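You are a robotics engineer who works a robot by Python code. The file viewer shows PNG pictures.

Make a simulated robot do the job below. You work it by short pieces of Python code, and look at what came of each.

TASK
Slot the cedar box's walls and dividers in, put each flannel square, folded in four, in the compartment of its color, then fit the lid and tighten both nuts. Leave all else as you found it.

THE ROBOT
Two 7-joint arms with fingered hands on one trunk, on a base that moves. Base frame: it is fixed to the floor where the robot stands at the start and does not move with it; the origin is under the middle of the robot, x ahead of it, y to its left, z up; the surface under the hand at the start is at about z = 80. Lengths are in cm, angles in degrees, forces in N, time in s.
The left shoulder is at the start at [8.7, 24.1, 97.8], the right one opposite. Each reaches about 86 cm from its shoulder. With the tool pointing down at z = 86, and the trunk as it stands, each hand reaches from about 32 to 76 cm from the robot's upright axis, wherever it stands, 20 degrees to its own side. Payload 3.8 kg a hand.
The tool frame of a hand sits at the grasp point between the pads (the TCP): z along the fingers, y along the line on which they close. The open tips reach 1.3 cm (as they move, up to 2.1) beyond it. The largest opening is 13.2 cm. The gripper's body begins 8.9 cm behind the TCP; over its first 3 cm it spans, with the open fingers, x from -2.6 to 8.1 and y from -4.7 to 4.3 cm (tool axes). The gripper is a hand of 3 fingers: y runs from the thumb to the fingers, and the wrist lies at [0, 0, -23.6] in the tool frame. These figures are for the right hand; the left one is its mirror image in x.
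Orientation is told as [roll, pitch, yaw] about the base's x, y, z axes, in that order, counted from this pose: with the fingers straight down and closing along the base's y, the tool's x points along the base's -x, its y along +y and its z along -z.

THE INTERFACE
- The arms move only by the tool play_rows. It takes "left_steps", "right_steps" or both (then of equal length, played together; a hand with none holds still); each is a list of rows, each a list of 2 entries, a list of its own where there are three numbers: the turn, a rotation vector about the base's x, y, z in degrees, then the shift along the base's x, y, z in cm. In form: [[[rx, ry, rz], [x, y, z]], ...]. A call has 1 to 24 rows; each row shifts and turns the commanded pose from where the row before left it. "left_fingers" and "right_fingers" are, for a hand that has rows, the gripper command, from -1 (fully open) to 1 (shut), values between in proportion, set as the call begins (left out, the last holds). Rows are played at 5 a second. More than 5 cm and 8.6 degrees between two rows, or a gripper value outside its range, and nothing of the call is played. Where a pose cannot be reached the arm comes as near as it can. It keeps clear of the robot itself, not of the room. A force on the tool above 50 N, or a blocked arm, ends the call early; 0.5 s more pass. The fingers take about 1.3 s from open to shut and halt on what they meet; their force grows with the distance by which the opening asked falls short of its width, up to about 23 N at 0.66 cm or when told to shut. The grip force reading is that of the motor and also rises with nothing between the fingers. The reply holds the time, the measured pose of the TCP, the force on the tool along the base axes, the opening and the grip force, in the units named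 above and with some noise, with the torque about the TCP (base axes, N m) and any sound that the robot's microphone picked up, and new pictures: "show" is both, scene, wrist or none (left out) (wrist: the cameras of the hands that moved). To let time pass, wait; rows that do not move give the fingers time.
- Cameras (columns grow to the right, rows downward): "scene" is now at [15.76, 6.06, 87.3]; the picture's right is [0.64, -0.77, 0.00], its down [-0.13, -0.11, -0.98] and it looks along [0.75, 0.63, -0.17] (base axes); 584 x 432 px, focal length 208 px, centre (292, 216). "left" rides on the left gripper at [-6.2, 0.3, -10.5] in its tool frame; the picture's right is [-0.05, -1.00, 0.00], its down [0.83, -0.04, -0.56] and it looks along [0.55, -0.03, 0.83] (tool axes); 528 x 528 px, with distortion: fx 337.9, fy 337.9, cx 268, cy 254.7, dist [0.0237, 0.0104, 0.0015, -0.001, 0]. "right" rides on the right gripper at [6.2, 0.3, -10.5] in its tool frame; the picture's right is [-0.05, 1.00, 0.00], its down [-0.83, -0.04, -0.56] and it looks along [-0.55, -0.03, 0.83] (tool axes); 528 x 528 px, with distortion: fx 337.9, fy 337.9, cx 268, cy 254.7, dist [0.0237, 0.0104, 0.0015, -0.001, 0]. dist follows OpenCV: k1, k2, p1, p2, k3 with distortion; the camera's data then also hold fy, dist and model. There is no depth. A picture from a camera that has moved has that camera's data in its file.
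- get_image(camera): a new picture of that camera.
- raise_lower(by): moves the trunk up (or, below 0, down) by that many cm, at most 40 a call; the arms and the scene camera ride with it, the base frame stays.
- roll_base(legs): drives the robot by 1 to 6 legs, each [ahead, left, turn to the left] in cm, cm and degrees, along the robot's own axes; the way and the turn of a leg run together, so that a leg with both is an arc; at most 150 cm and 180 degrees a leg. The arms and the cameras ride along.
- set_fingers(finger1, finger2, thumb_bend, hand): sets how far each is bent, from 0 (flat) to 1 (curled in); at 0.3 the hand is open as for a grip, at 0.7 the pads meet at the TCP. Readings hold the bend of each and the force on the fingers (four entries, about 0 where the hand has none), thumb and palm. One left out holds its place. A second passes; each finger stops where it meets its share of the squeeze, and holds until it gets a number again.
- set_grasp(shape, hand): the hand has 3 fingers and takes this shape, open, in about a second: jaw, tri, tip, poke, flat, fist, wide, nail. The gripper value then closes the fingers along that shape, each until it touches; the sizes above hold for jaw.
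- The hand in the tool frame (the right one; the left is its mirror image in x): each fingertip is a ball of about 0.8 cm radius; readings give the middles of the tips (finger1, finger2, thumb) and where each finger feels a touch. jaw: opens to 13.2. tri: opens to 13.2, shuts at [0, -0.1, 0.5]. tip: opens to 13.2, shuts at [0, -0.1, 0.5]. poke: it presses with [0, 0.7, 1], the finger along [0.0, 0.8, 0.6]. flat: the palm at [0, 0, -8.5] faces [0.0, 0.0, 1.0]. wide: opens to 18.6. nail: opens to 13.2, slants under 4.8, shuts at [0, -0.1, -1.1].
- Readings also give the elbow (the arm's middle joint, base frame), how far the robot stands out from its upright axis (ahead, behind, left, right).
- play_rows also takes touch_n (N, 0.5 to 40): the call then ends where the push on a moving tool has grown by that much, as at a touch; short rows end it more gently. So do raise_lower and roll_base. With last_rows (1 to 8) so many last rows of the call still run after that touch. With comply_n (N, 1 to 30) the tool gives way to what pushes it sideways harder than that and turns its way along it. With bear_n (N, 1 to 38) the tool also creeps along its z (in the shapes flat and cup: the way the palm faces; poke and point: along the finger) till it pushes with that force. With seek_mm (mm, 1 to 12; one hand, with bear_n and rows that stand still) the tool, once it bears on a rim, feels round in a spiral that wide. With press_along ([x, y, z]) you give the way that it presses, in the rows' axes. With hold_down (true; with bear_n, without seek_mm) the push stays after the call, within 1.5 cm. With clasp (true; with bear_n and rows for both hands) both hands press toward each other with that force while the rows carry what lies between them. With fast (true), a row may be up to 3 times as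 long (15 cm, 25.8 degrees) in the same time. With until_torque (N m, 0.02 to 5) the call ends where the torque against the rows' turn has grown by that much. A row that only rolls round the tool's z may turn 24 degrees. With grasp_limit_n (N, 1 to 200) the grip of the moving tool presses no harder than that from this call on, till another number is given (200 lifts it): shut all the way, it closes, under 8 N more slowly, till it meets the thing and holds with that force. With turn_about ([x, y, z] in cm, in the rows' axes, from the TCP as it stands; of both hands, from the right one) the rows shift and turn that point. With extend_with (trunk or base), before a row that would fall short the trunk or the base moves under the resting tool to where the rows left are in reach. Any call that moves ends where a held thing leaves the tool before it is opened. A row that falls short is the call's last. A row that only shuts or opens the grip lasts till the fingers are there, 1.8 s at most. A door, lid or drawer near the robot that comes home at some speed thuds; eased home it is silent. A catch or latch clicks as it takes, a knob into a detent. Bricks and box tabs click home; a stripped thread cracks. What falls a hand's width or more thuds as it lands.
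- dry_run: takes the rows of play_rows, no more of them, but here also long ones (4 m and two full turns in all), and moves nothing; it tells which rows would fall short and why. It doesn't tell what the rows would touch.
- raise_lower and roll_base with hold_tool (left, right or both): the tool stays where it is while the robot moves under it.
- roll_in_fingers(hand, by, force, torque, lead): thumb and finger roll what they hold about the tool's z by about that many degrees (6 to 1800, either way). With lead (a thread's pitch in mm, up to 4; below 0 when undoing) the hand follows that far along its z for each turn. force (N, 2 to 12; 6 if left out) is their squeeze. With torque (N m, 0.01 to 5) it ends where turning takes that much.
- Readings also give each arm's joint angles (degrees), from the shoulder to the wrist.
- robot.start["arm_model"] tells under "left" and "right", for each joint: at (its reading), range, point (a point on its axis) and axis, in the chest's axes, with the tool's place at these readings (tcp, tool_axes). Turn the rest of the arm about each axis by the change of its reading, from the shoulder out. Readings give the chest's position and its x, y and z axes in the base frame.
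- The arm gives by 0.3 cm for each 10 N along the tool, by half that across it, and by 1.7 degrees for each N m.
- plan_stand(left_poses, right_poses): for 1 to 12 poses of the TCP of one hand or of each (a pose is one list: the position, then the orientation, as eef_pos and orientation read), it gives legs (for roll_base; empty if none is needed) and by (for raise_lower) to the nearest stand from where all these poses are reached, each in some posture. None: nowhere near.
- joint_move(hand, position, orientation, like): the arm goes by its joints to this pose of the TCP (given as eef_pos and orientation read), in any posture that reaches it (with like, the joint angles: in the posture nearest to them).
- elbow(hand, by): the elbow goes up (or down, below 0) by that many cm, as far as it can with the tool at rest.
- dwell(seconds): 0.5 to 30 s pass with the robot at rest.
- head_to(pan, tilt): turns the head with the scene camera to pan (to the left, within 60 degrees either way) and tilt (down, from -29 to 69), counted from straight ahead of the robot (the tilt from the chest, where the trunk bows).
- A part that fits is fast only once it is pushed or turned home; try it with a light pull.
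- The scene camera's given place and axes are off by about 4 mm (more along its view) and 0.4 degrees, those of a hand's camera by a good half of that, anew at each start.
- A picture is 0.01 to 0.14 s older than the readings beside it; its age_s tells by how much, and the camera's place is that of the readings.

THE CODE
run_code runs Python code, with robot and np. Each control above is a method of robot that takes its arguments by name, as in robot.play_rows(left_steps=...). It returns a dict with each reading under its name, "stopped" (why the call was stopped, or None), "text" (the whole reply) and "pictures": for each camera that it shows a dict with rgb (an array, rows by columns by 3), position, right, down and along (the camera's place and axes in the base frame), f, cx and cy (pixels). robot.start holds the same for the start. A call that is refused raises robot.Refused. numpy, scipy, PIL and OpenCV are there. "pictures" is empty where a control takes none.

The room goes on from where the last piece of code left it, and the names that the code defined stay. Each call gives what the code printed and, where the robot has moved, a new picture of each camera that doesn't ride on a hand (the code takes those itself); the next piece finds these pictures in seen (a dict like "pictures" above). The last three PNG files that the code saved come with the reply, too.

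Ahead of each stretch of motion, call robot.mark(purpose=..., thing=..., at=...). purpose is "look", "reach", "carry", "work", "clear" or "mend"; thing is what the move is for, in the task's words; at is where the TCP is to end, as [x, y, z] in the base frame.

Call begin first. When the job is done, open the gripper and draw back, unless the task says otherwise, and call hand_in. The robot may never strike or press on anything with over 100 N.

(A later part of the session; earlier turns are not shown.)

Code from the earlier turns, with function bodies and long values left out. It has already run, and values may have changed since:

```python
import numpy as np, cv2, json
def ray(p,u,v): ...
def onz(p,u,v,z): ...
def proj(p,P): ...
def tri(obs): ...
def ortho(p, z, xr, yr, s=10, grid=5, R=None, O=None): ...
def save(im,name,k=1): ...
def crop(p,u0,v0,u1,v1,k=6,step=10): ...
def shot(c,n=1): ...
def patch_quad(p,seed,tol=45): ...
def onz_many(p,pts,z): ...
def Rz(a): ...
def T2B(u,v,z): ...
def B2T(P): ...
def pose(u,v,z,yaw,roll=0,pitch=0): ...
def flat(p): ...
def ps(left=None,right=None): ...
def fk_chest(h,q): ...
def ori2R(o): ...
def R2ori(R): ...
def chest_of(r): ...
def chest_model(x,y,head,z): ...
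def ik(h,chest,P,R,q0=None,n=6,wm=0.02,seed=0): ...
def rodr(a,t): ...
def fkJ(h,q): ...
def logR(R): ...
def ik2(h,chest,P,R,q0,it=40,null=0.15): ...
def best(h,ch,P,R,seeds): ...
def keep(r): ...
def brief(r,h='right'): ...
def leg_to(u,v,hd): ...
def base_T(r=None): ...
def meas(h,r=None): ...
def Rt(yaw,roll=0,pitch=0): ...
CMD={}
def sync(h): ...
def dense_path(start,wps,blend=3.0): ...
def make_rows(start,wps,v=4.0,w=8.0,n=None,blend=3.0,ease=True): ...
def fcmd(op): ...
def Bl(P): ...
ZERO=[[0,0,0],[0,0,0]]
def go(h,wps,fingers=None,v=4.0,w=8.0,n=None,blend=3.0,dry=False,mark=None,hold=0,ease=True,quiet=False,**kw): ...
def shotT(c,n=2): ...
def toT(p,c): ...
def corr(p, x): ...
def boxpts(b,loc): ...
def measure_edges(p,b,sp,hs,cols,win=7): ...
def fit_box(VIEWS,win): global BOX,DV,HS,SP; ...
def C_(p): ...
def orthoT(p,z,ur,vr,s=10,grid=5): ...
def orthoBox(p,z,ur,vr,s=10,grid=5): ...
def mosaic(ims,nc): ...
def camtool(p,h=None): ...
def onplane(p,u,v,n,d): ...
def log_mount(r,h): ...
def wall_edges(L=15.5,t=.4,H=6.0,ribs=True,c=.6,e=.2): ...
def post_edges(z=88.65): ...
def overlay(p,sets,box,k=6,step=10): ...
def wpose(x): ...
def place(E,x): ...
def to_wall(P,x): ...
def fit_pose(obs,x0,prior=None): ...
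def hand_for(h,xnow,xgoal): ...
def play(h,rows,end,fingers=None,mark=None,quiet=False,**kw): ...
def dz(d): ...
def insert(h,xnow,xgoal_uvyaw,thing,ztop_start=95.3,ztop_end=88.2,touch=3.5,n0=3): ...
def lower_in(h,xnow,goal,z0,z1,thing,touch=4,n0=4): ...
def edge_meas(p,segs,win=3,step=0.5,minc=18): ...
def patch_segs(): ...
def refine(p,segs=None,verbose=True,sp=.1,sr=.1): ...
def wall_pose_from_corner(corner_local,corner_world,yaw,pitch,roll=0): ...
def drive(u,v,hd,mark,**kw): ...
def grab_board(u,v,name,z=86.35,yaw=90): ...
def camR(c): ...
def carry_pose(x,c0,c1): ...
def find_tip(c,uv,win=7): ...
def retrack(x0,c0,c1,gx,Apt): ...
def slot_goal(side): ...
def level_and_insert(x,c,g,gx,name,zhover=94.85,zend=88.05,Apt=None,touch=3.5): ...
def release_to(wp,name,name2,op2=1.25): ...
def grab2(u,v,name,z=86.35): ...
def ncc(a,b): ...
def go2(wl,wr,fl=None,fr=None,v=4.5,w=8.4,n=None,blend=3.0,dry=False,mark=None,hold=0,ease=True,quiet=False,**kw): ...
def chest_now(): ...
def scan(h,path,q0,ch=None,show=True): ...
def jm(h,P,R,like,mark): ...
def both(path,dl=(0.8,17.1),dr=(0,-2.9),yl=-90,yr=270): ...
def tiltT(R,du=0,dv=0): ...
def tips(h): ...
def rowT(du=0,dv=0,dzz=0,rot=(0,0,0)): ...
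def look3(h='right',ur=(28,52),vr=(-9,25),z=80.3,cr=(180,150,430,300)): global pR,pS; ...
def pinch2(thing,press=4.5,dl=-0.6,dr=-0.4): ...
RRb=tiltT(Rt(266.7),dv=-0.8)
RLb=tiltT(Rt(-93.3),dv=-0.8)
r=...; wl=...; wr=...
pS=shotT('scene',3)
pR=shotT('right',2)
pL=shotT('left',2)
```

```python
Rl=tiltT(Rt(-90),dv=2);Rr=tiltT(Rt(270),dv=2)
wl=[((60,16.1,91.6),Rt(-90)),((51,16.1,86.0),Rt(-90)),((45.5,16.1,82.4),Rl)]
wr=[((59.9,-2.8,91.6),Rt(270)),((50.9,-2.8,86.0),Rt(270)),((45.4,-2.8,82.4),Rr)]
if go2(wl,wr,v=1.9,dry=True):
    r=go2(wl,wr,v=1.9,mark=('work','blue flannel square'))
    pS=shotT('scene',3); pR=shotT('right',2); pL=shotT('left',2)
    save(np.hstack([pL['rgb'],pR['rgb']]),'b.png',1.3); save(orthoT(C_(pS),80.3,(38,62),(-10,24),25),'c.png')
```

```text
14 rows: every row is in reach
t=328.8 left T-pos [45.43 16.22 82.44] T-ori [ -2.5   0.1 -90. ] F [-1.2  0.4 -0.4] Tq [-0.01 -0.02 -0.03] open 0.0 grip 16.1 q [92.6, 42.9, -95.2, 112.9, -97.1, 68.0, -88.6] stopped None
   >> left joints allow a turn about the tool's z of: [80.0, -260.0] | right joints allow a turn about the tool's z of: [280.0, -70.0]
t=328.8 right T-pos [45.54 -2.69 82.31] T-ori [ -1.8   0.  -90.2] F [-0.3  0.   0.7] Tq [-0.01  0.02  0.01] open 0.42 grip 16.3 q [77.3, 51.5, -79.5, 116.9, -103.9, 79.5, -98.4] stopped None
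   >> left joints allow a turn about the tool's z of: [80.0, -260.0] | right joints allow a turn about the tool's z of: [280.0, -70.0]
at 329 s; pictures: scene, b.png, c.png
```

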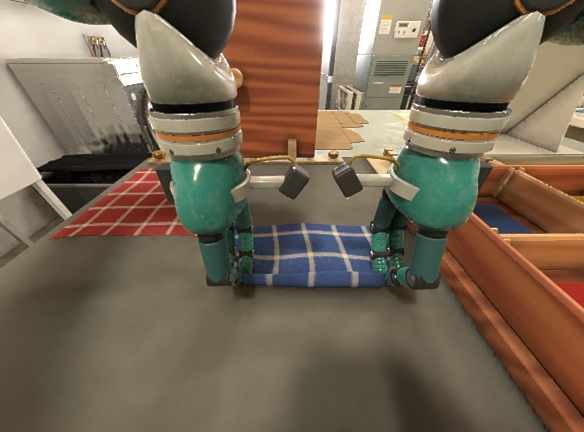

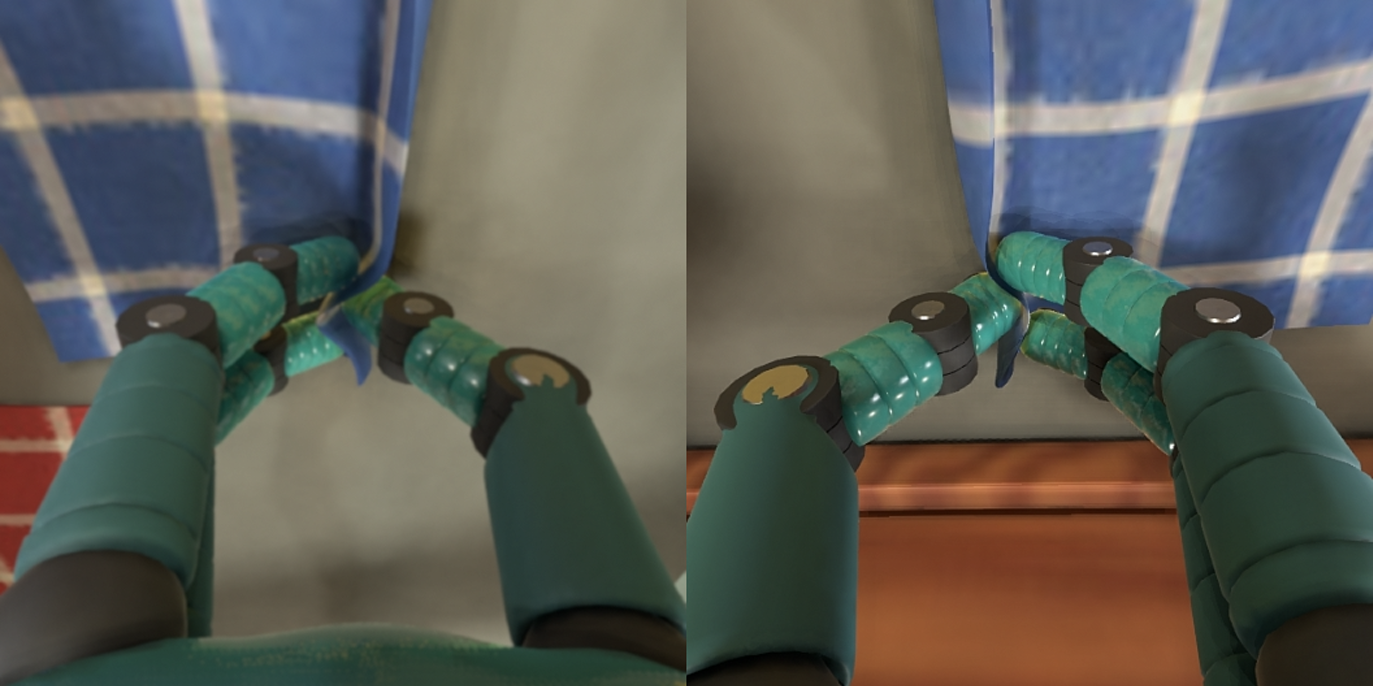

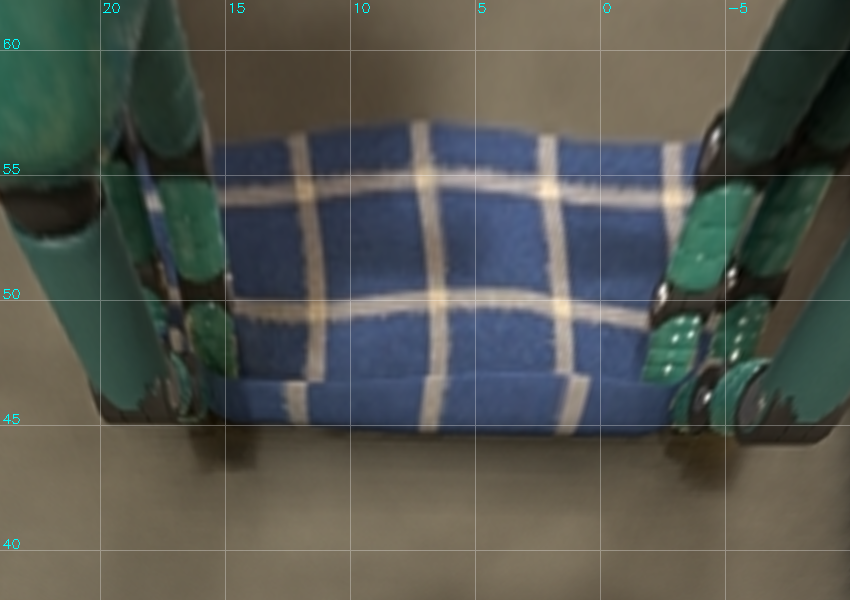

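```python
robot.mark(purpose='work',thing='blue flannel square',at=Bl((42.4,-2.8,81.7)))
r=keep(robot.play_rows(left_steps=[ZERO,ZERO,rowT(0,0,-0.35),rowT(0,0,-0.3)],right_steps=[ZERO,ZERO,rowT(0,0,-0.3),rowT(0,0,-0.25)],left_fingers=fcmd(3.0),right_fingers=fcmd(3.0),grasp_limit_n=200)); brief(r,'left');brief(r,'right'); print(tips('left'),tips('right'))
pS0=shotT('scene',2)
r=keep(robot.play_rows(left_steps=[ZERO]+[rowT(-0.5,0,0)]*6,right_steps=[ZERO]+[rowT(-0.5,0,0)]*6,bear_n=1.5)); brief(r,'left');brief(r,'right'); print(tips('left'),tips('right')); sync('left');sync('right')
pS=shotT('scene',3); pR=shotT('right',2); pL=shotT('left',2)
save(orthoT(C_(pS0),80.3,(38,62),(-10,24),25),'a.png');save(np.hstack([pL['rgb'],pR['rgb']]),'b.png',1.3); save(orthoT(C_(pS),80.3,(38,62),(-10,24),25),'c.png')
```

```text
t=330.9 left T-pos [45.4  16.23 81.63] T-ori [ -2.5   0.1 -89.9] F [-0.5 -0.4  0.2] Tq [-0.01 -0.04  0.  ] open 3.14 grip 0.2 q [92.1, 42.5, -95.5, 112.4, -97.7, 67.7, -88.7] stopped None
   >> left joints allow a turn about the tool's z of: [80.0, -280.0] | right joints allow a turn about the tool's z of: [280.0, -70.0]
t=330.9 right T-pos [45.51 -2.82 81.59] T-ori [ -1.9   0.  -90.1] F [0.2 0.  0.2] Tq [ 0.    0.   -0.03] open 2.99 grip 0.1 q [76.8, 51.2, -79.8, 116.4, -104.5, 79.1, -98.6] stopped None
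   >> left joints allow a turn about the tool's z of: [80.0, -280.0] | right joints allow a turn about the tool's z of: [280.0, -70.0]
[[47.66 15.02 80.99]
 [47.67 17.53 80.99]
 [42.94 16.25 81.34]] [[47.68 -1.57 81.04]
 [47.85 -3.95 80.96]
 [43.2  -2.8  81.27]]
t=332.7 left T-pos [42.27 16.19 81.7 ] T-ori [ -2.2   0.  -89.9] F [ 0.1 -0.8 -0.1] Tq [0.02 0.02 0.  ] open 3.09 grip 0.0 q [91.8, 42.6, -96.0, 118.4, -100.9, 68.2, -82.3] stopped None
   >> left joints allow a turn about the tool's z of: [90.0, -260.0] | right joints allow a turn about the tool's z of: [280.0, -80.0]
t=332.7 right T-pos [42.45 -2.8  81.76] T-ori [ -1.9  -0.1 -90.1] F [0.  0.3 1. ] Tq [ 0.   -0.02  0.02] open 2.9 grip 0.0 q [75.7, 52.2, -80.5, 122.7, -106.8, 79.8, -93.4] stopped None
   >> left joints allow a turn about the tool's z of: [90.0, -260.0] | right joints allow a turn about the tool's z of: [280.0, -80.0]
[[44.53 14.98 81.07]
 [44.34 17.41 81.14]
 [39.81 16.22 81.39]] [[44.72 -1.65 81.16]
 [44.57 -4.05 81.26]
 [40.14 -2.78 81.44]]
at 333 s; pictures: scene, a.png, b.png, c.png
```

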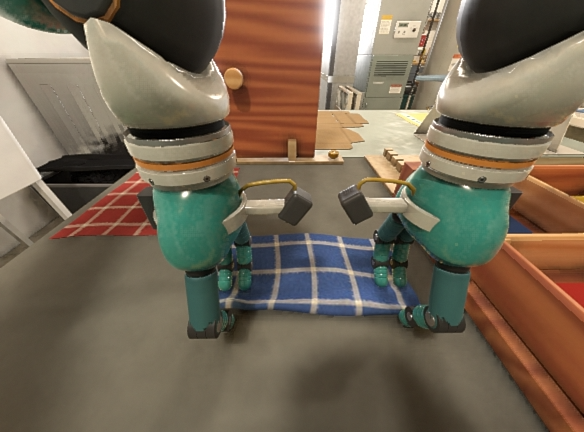

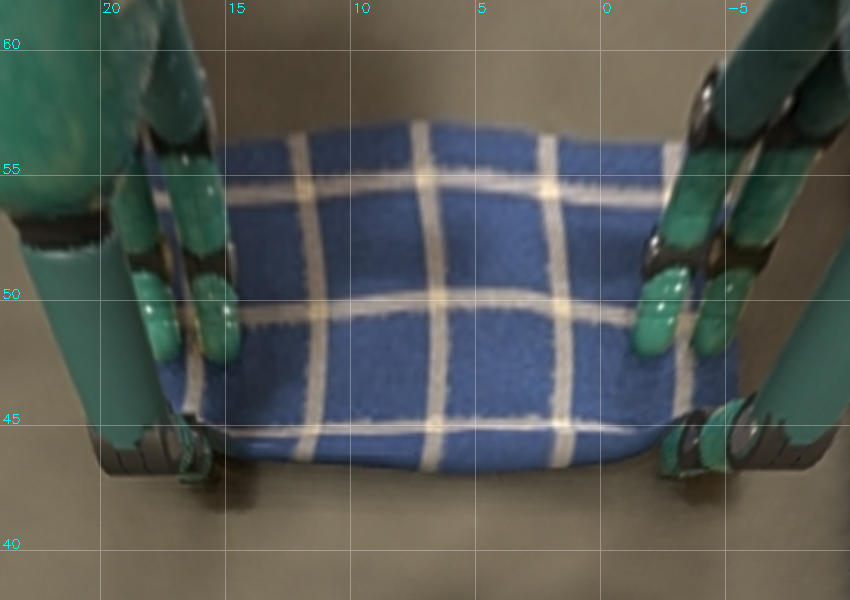

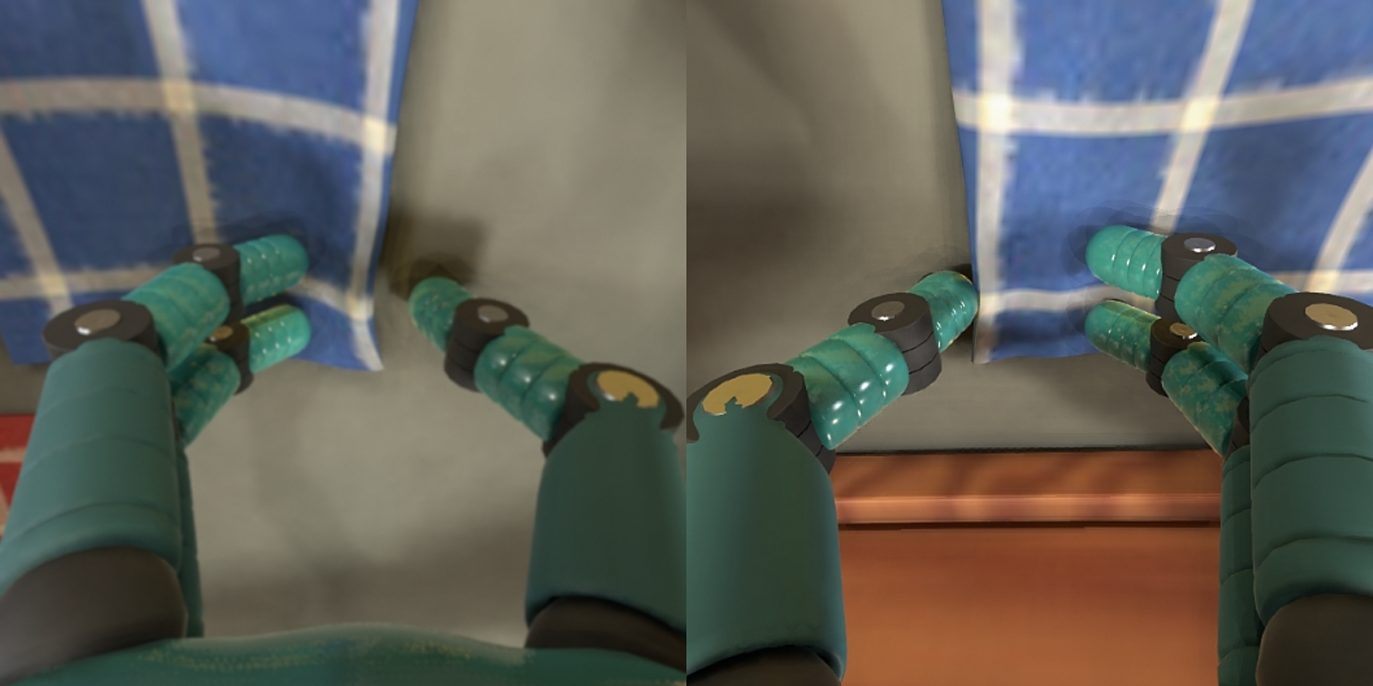

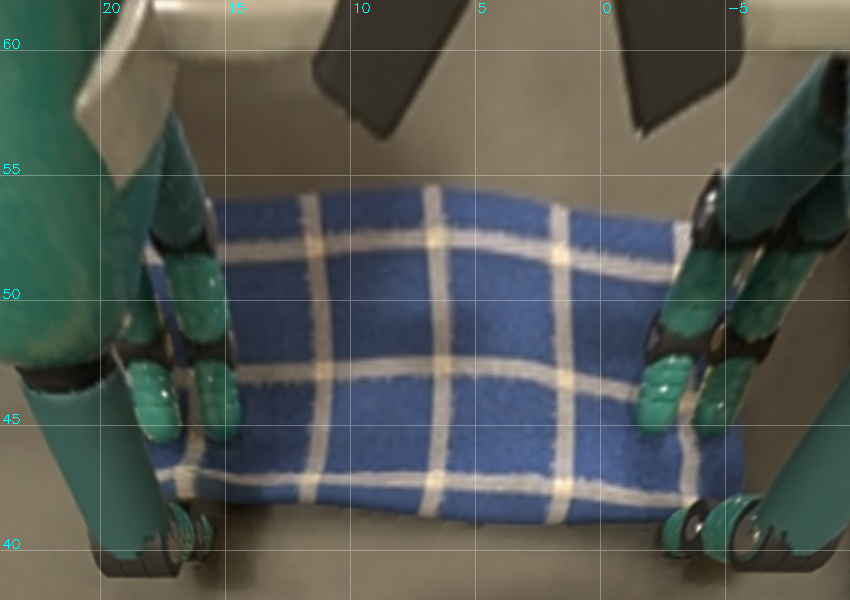

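```python
r=keep(robot.play_rows(left_steps=[rowT(-0.6,0,0)]*3,right_steps=[rowT(-0.5,0,0)]*3,bear_n=1.5)); sync('left');sync('right')
pl,pr=CMD['left'][0],CMD['right'][0]
wl=[(pl+np.array([0,0,3.5]),Rt(-90)),((48,29,91),Rt(-90))]
wr=[(pr+np.array([0,0,3.5]),Rt(268)),((41,1.0,89),Rt(235))]
r=go2(wl,wr,v=3,blend=1.5,mark=('clear','blue flannel square'))
pS=shotT('scene',3); pR=shotT('right',2); pL=shotT('left',2)
save(crop(pS,180,200,450,350,4),'a.png');save(np.hstack([pL['rgb'],pR['rgb']]),'b.png',1.3); save(orthoT(C_(pS),80.3,(36,60),(-10,24),25),'c.png')
```

```text
t=335.9 left T-pos [48.15 29.03 90.8 ] T-ori [ -0.1   0.  -89.9] F [ 0.7 -0.4 -0.8] Tq [-0.04  0.02 -0.05] open 3.14 grip 0.1 q [97.0, 69.9, -92.1, 122.6, -88.8, 71.1, -106.6] stopped None
   >> left joints allow a turn about the tool's z of: [60.0, -280.0] | right joints allow a turn about the tool's z of: [230.0, -120.0]
t=335.9 right T-pos [40.98  0.96 88.94] T-ori [  -0.1    0.1 -125.1] F [-0.1  0.2  0.1] Tq [ 0.01  0.04 -0.02] open 2.95 grip 0.0 q [80.9, 48.1, -72.4, 128.3, -100.4, 89.0, -49.6] stopped None
   >> left joints allow a turn about the tool's z of: [60.0, -280.0] | right joints allow a turn about the tool's z of: [230.0, -120.0]
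at 336 s; pictures: scene, a.png, b.png, c.png
```

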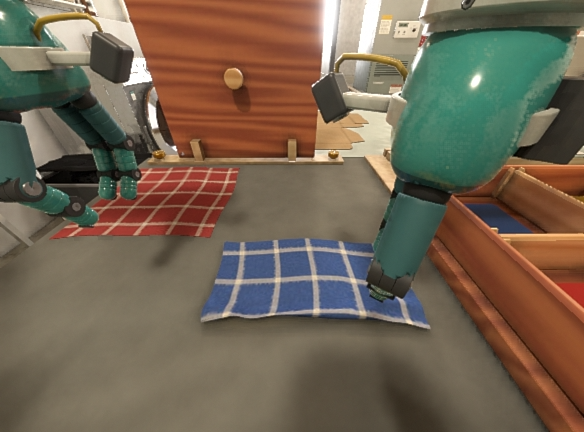

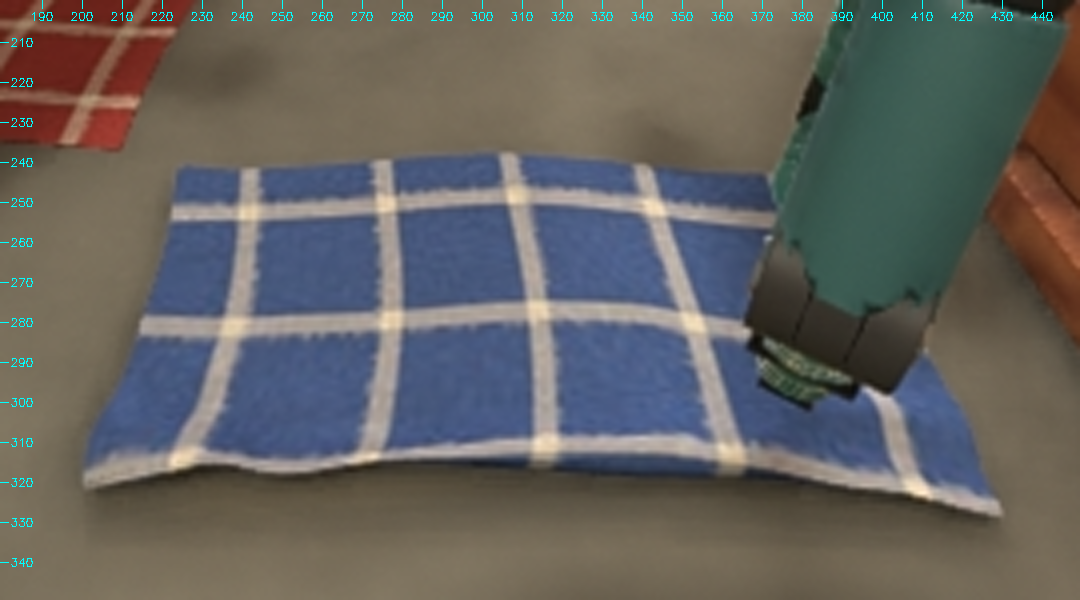

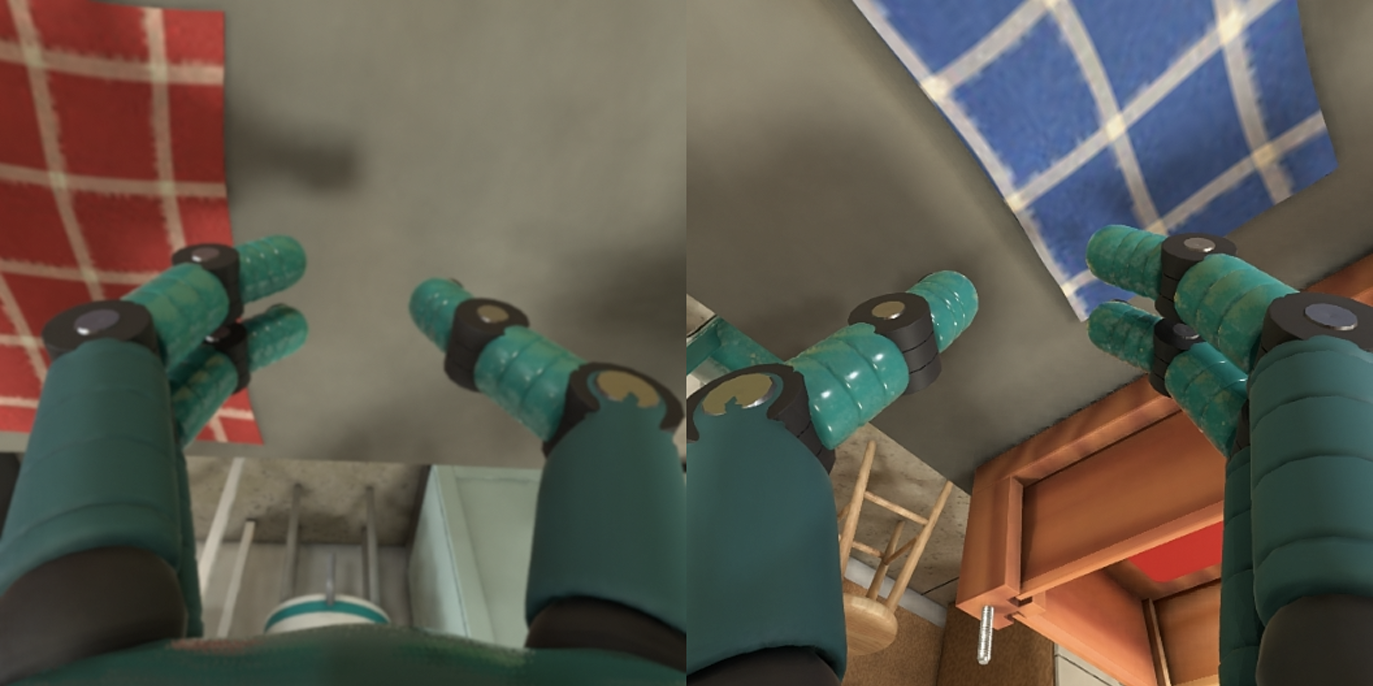

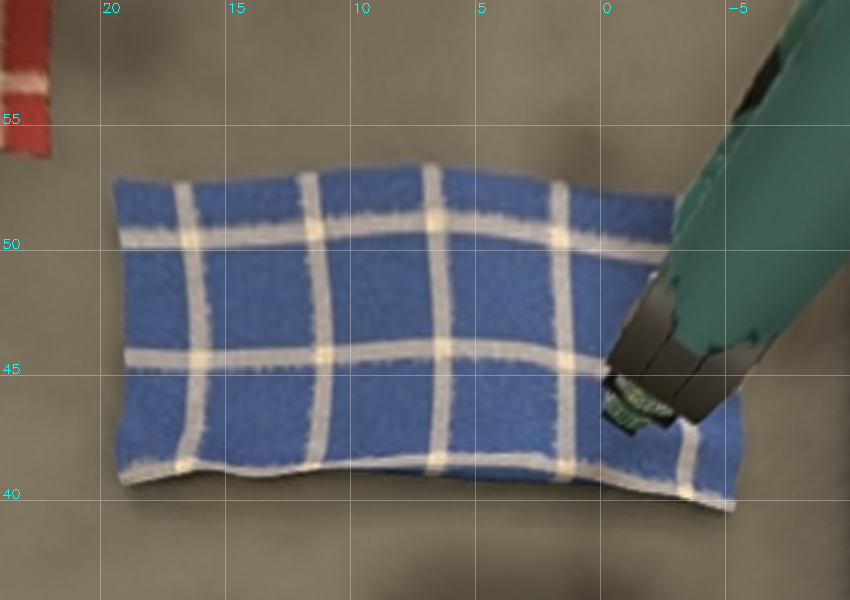

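```python
c=C_(pR)
for px in [(930,92),(1008,207),(1082,320),(856,0)]:
    print(px,np.round(onz(c,px[0]/1.3-528,px[1]/1.3,80.6),2))
Rr=tiltT(Rt(183),du=-0.7)
wp=[((41.8,6.5,86),Rt(192)),((41.85,6.7,81.9),Rr)]
r=go('right',wp,v=1.8,blend=2,fingers=fcmd(9.0),mark=('reach','blue flannel square'))
r=keep(robot.play_rows(right_steps=[rowT(0,0,-0.12)]*2+[ZERO]*3,bear_n=3.5)); sync('right'); brief(r); print(tips('right'),r['right_fingertips'],r.get('right_mean force'))
look3(ur=(36,60),vr=(-10,24),cr=(180,200,450,350))
```

```text
(930, 92) [40.66  6.59 80.6 ]
(1008, 207) [40.15  1.5  80.6 ]
(1082, 320) [39.37 -5.19 80.6 ]
(856, 0) [40.66  9.95 80.6 ]
t=338.2 right T-pos [41.71  6.71 81.93] T-ori [   0.6   -0.4 -177.1] F [ 0.1 -0.3 -1.1] Tq [ 0.   -0.01 -0.03] open 8.93 grip 0.1 q [74.4, 33.8, -75.4, 115.6, -111.3, 89.8, 1.8] stopped None
   >> right joints allow a turn about the tool's z of: [180.0, -180.0]
t=339.5 right T-pos [41.89  6.74 81.53] T-ori [   0.7   -0.3 -177. ] F [0.5 0.6 2.2] Tq [-0.08  0.    0.01] open 8.89 grip 0.1 q [74.1, 33.6, -75.8, 115.3, -111.8, 89.6, 1.6] stopped None
   >> right joints allow a turn about the tool's z of: [180.0, -180.0]
[[43.39  1.47 81.12]
 [40.97  1.38 81.13]
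 [41.65 12.06 81.1 ]] [[1.22, 5.33, 0.47], [-1.2, 5.3, 0.47], [0.04, -5.33, 0.36]] [-0.2, 0.03, 4.23]
at 340 s; pictures: scene, a.png, b.png, c.png
```

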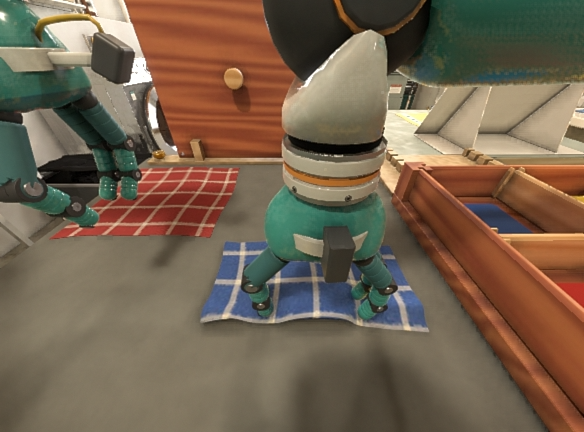

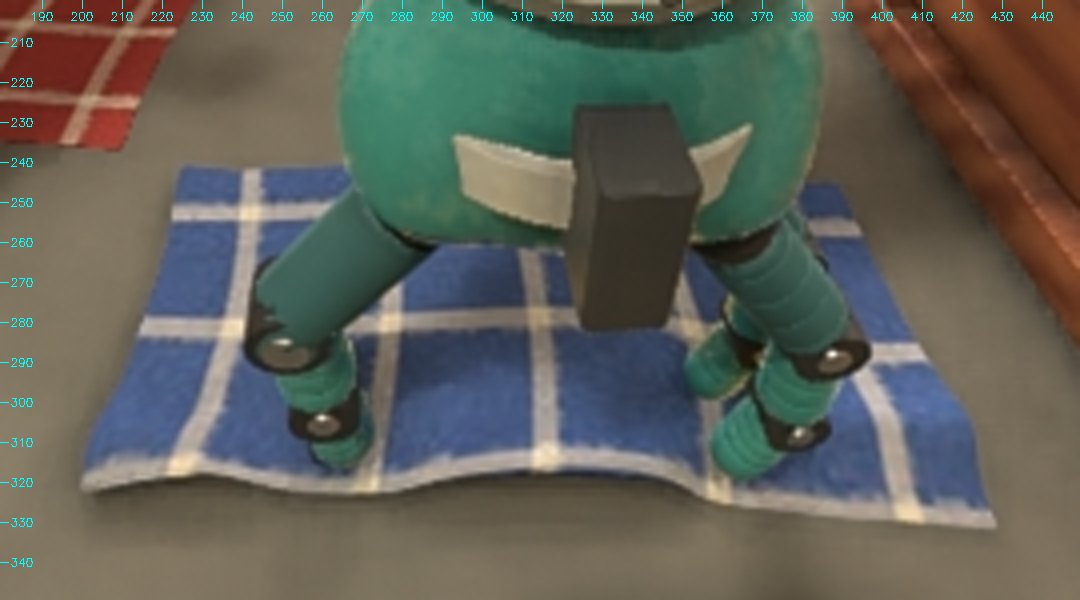

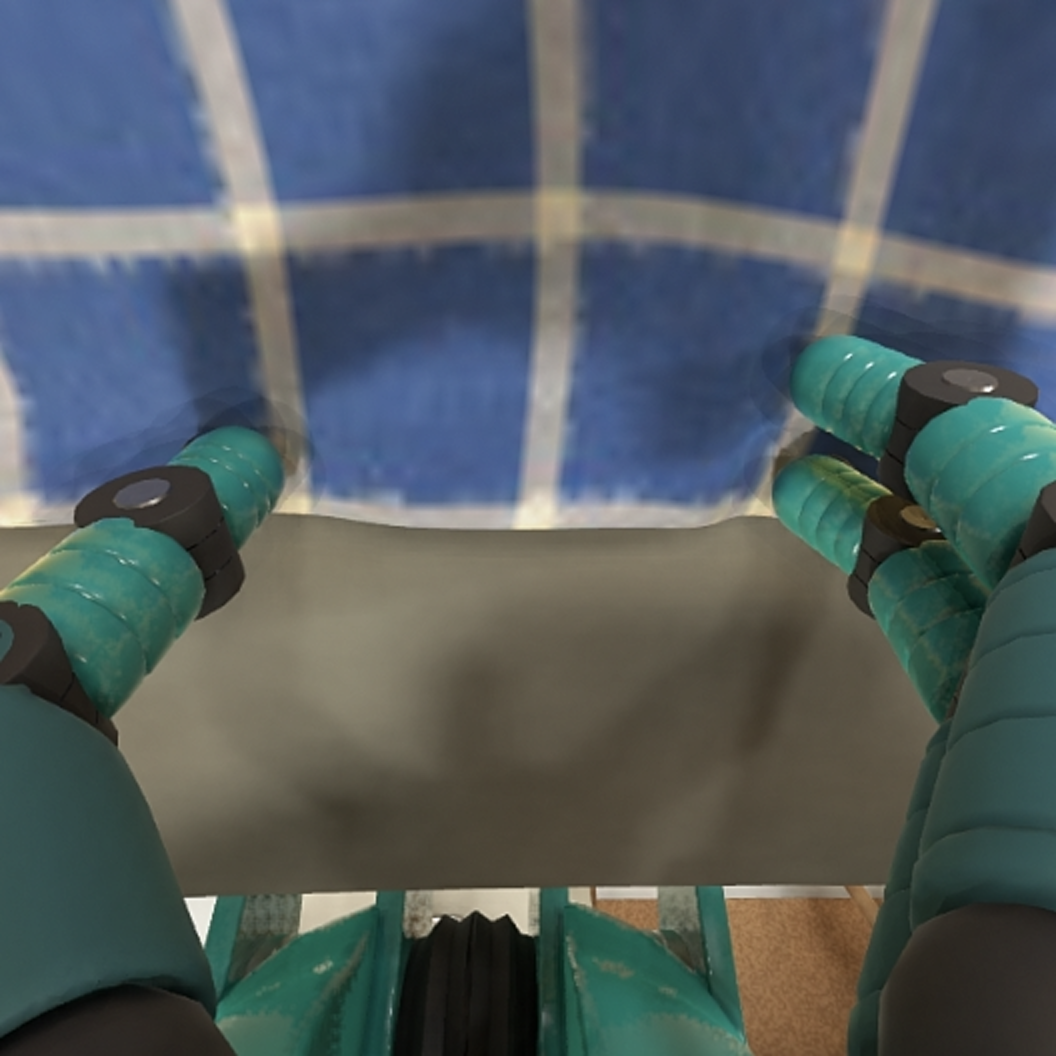

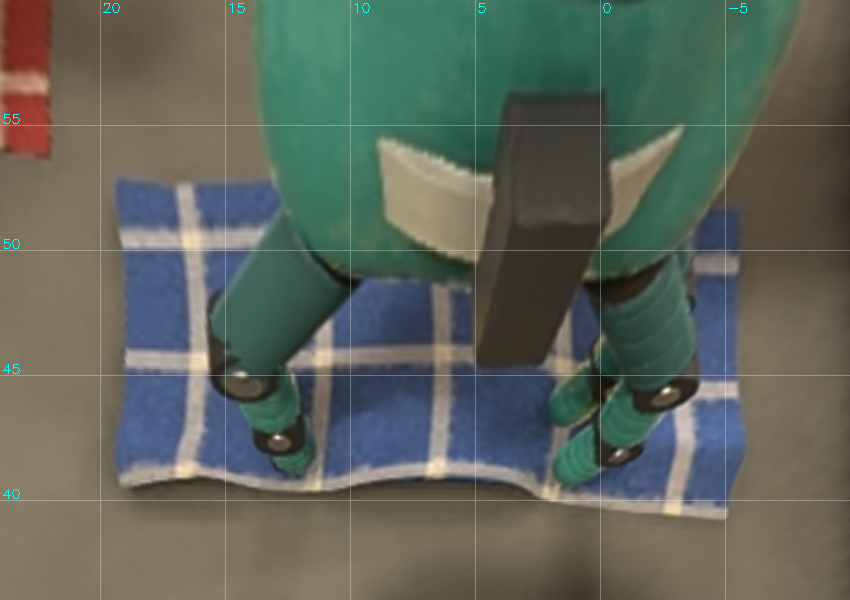

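```python
robot.mark(purpose='work',thing='blue flannel square',at=Bl((41.85,6.7,81.5)))
r=keep(robot.play_rows(right_steps=[rowT(rot=(-0.2,0,0))]+[ZERO]*6,right_fingers=fcmd(2.6),bear_n=3.5,grasp_limit_n=12)); sync('right'); brief(r); print(tips('right'),r['right_fingertips'],r.get('right_mean force'))
look3(ur=(36,60),vr=(-10,24),cr=(180,200,450,350))
```

```text
t=341.4 right T-pos [41.81  6.6  81.37] T-ori [   0.6   -0.3 -177. ] F [0.2 0.  0.3] Tq [0.   0.03 0.01] open 1.97 grip 4.9 q [74.1, 33.9, -75.7, 115.5, -111.8, 89.5, 1.6] stopped None
   >> right joints allow a turn about the tool's z of: [180.0, -180.0]
[[43.05  5.73 81.1 ]
 [40.73  5.64 81.13]
 [41.74  8.09 81.22]] [[1.19, 0.93, 0.27], [-1.13, 0.9, 0.26], [0.01, -1.49, 0.13]] [-0.51, 0.42, 3.54]
at 342 s; pictures: scene, a.png, b.png, c.png
```

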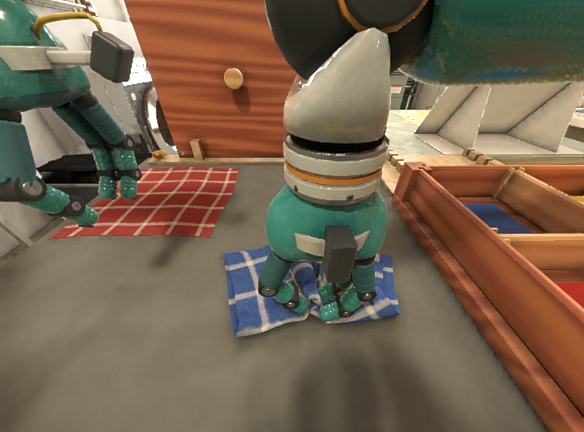

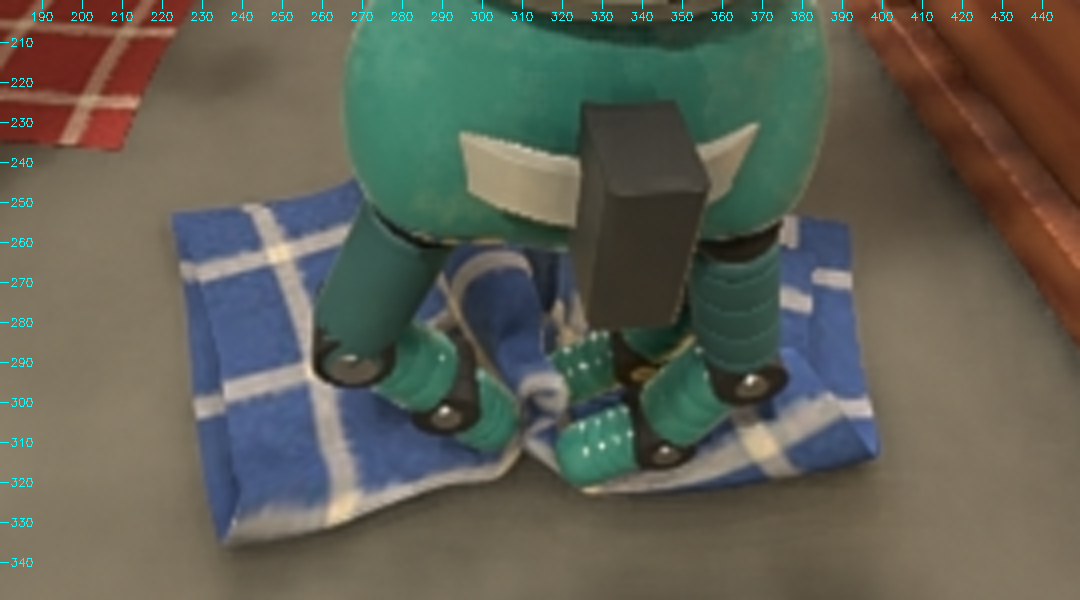

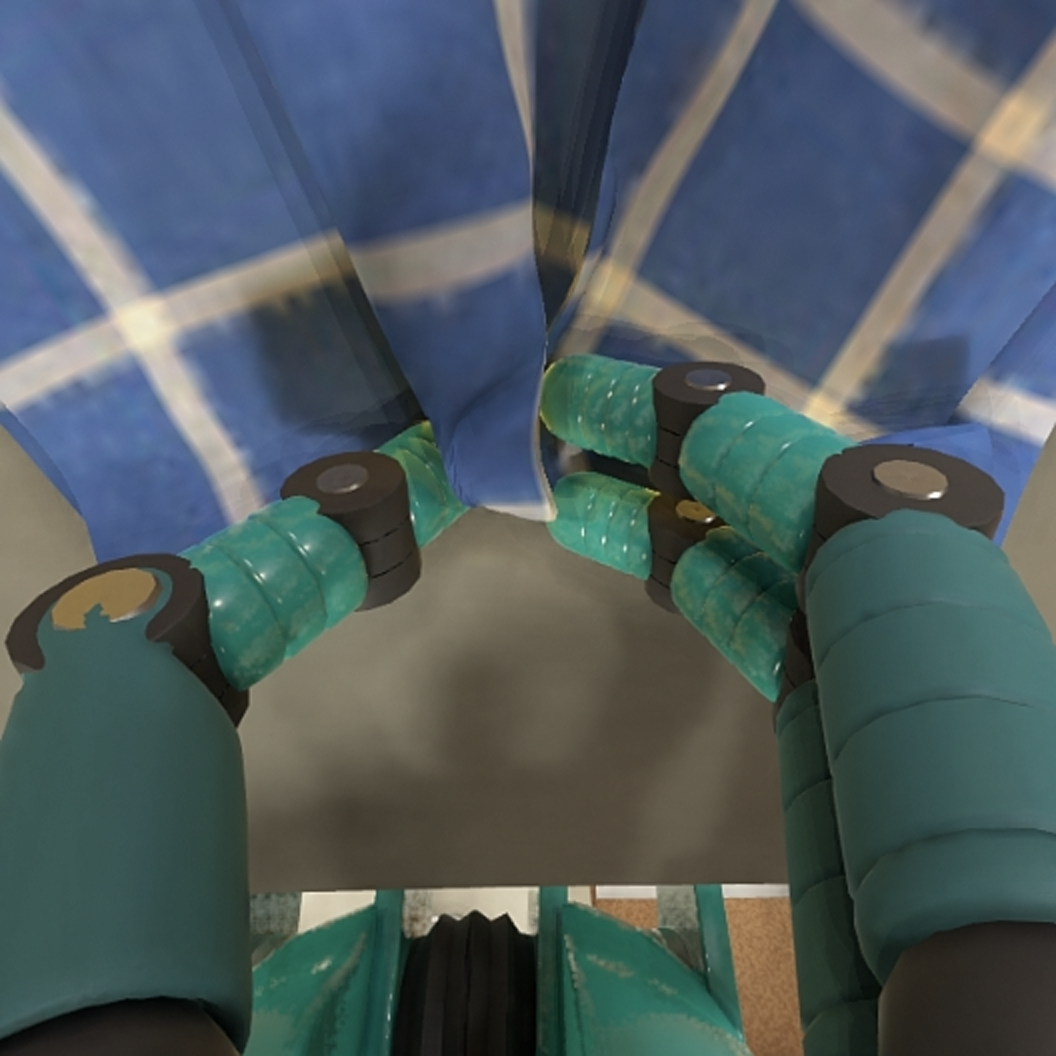

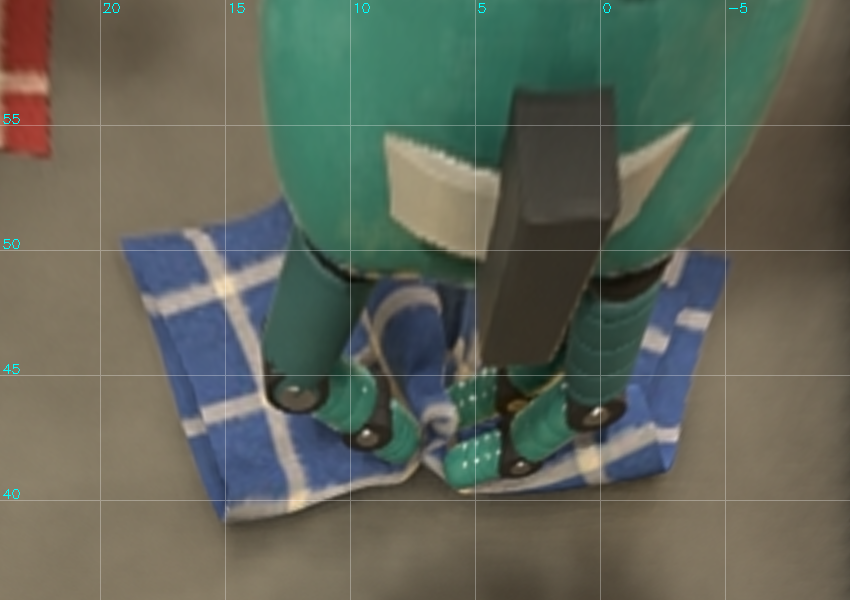

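```python
Rr=tiltT(Rt(184),du=-0.7)
r=go('right',[((41.8,6.7,83.6),Rr),((44.8,7.1,84.3),Rr)],v=1.1,blend=1.0,fingers=fcmd(5.2),mark=('reach','blue flannel square'))
look3(ur=(36,60),vr=(-10,24),cr=(180,200,450,350))
```

```text
t=343.4 right T-pos [44.76  7.16 84.43] T-ori [   0.7    0.  -176.2] F [-0.2 -1.   0.4] Tq [0. 0. 0.] open 5.15 grip 0.1 q [77.7, 33.8, -72.7, 111.5, -107.4, 90.7, -2.9] stopped None
   >> right joints allow a turn about the tool's z of: [180.0, -170.0]
at 343 s; pictures: scene, a.png, b.png, c.png
```

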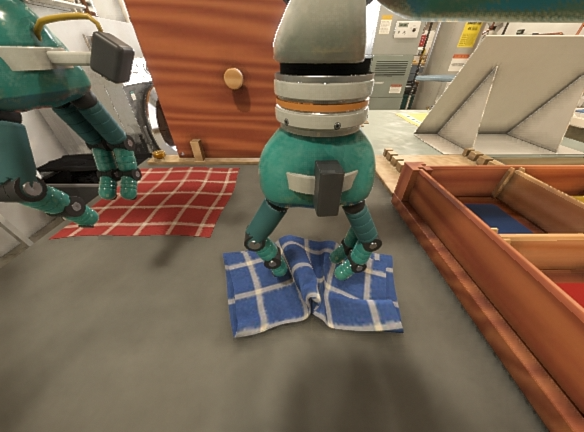

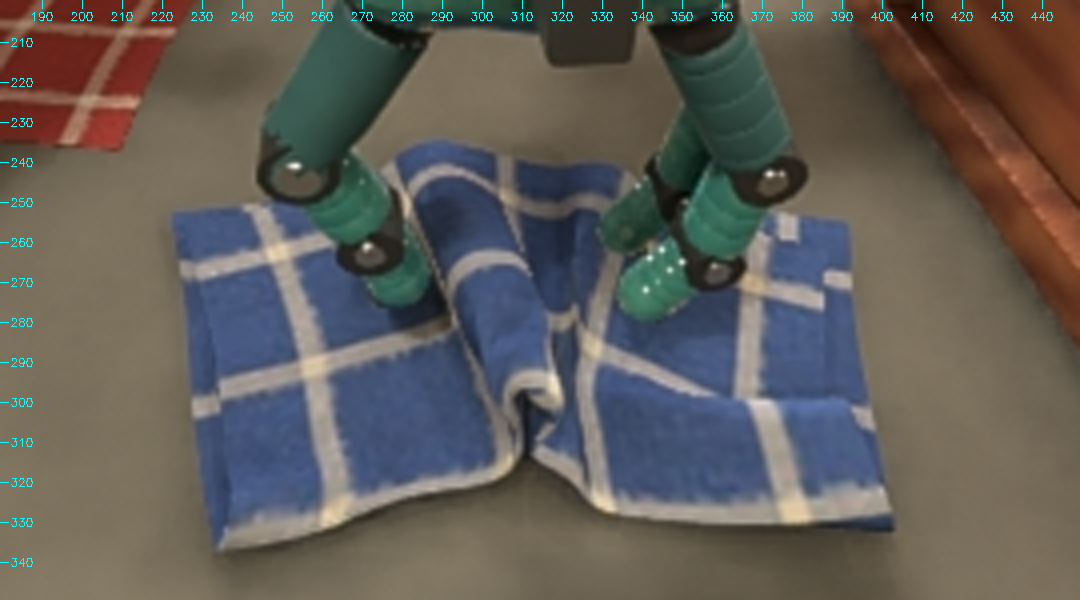

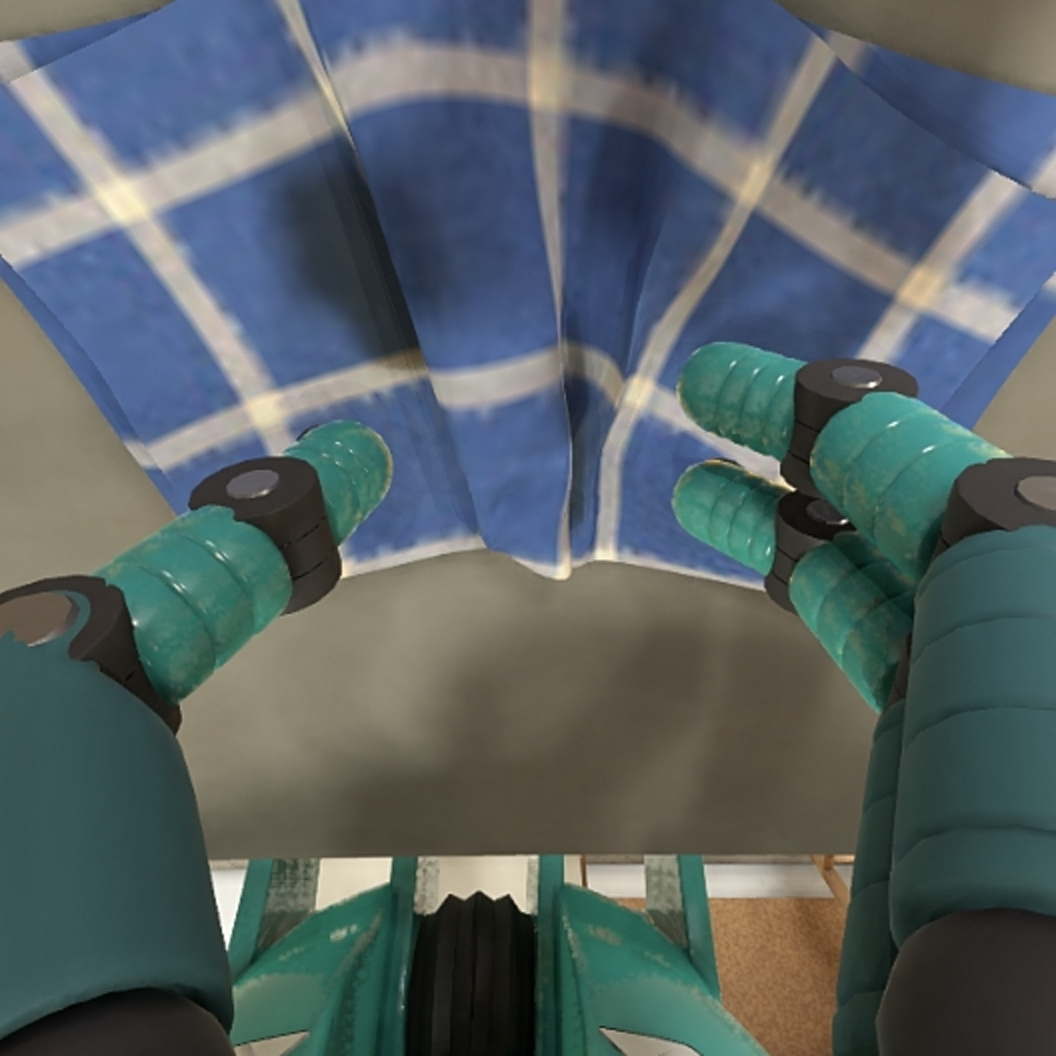

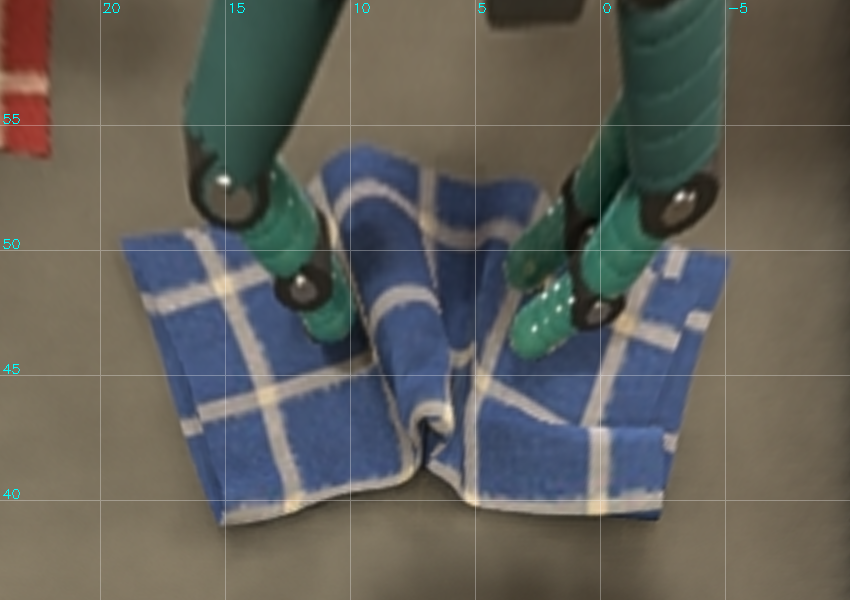

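```python
r=go('right',[((44.7,7.05,81.75),Rr)],v=1.2,mark=('reach','blue flannel square'))
print(tips('right'))
r=keep(robot.play_rows(right_steps=[ZERO]*1,right_fingers=1,grasp_limit_n=18)); brief(r); print(r['right_fingertips'])
if r['right_finger_force']<15:
    r=keep(robot.play_rows(right_steps=[ZERO]*2)); brief(r); print(r['right_fingertips'])
pS0=shotT('scene',2)
r=go('right',[((45.3,7.0,86.8),Rt(184))],v=1.2,mark=('work','blue flannel square')); print(r['right_fingertips'])
look3(ur=(36,60),vr=(-10,24),cr=(180,170,450,350)); save(np.hstack([orthoT(C_(pS0),80.3,(36,60),(-8,22),20),orthoT(C_(pS),80.3,(36,60),(-8,22),20)]),'c.png')
```

```text
t=344.4 right T-pos [44.67  7.15 81.78] T-ori [   0.8    0.  -176.2] F [ 0.7 -0.4  0.9] Tq [0.03 0.01 0.02] open 5.15 grip 0.0 q [75.6, 33.0, -74.9, 109.9, -110.4, 88.6, -3.7] stopped None
   >> right joints allow a turn about the tool's z of: [190.0, -170.0]
[[46.1   3.91 81.27]
 [43.64  3.61 81.28]
 [44.42 10.62 81.31]]
t=345.7 right T-pos [44.67  7.16 81.81] T-ori [   0.7    0.  -176.2] F [ 0.3  0.5 -0.1] Tq [-0.   -0.03  0.  ] open 1.84 grip 0.0 q [75.6, 33.1, -74.9, 109.9, -110.4, 88.6, -3.7] stopped None
   >> right joints allow a turn about the tool's z of: [190.0, -170.0]
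[[1.23, 1.78, 0.52], [-1.19, 1.86, 0.48], [-0.04, -1.84, 0.41]]
t=346.7 right T-pos [44.68  7.15 81.83] T-ori [   0.8    0.1 -176.2] F [ 0.5 -0.4  0.2] Tq [0.01 0.02 0.  ] open 0.0 grip 3.6 q [75.6, 33.1, -74.8, 109.9, -110.4, 88.6, -3.6] stopped None
   >> right joints allow a turn about the tool's z of: [190.0, -170.0]
[[1.19, 0.79, 0.59], [-1.22, 0.66, 0.64], [0.08, -1.2, 0.49]]
t=348.6 right T-pos [45.37  6.98 86.86] T-ori [   0.1    0.1 -175.7] F [-0.2  0.7 -0.9] Tq [-0.03 -0.03 -0.01] open 0.0 grip 17.7 q [79.7, 35.1, -70.5, 112.3, -104.4, 92.0, -3.7] stopped None
   >> right joints allow a turn about the tool's z of: [180.0, -170.0]
[[1.18, 0.6, 0.61], [-1.19, 0.51, 0.62], [-0.03, -1.02, 0.48]]
at 349 s; pictures: scene, a.png, b.png, c.png
```

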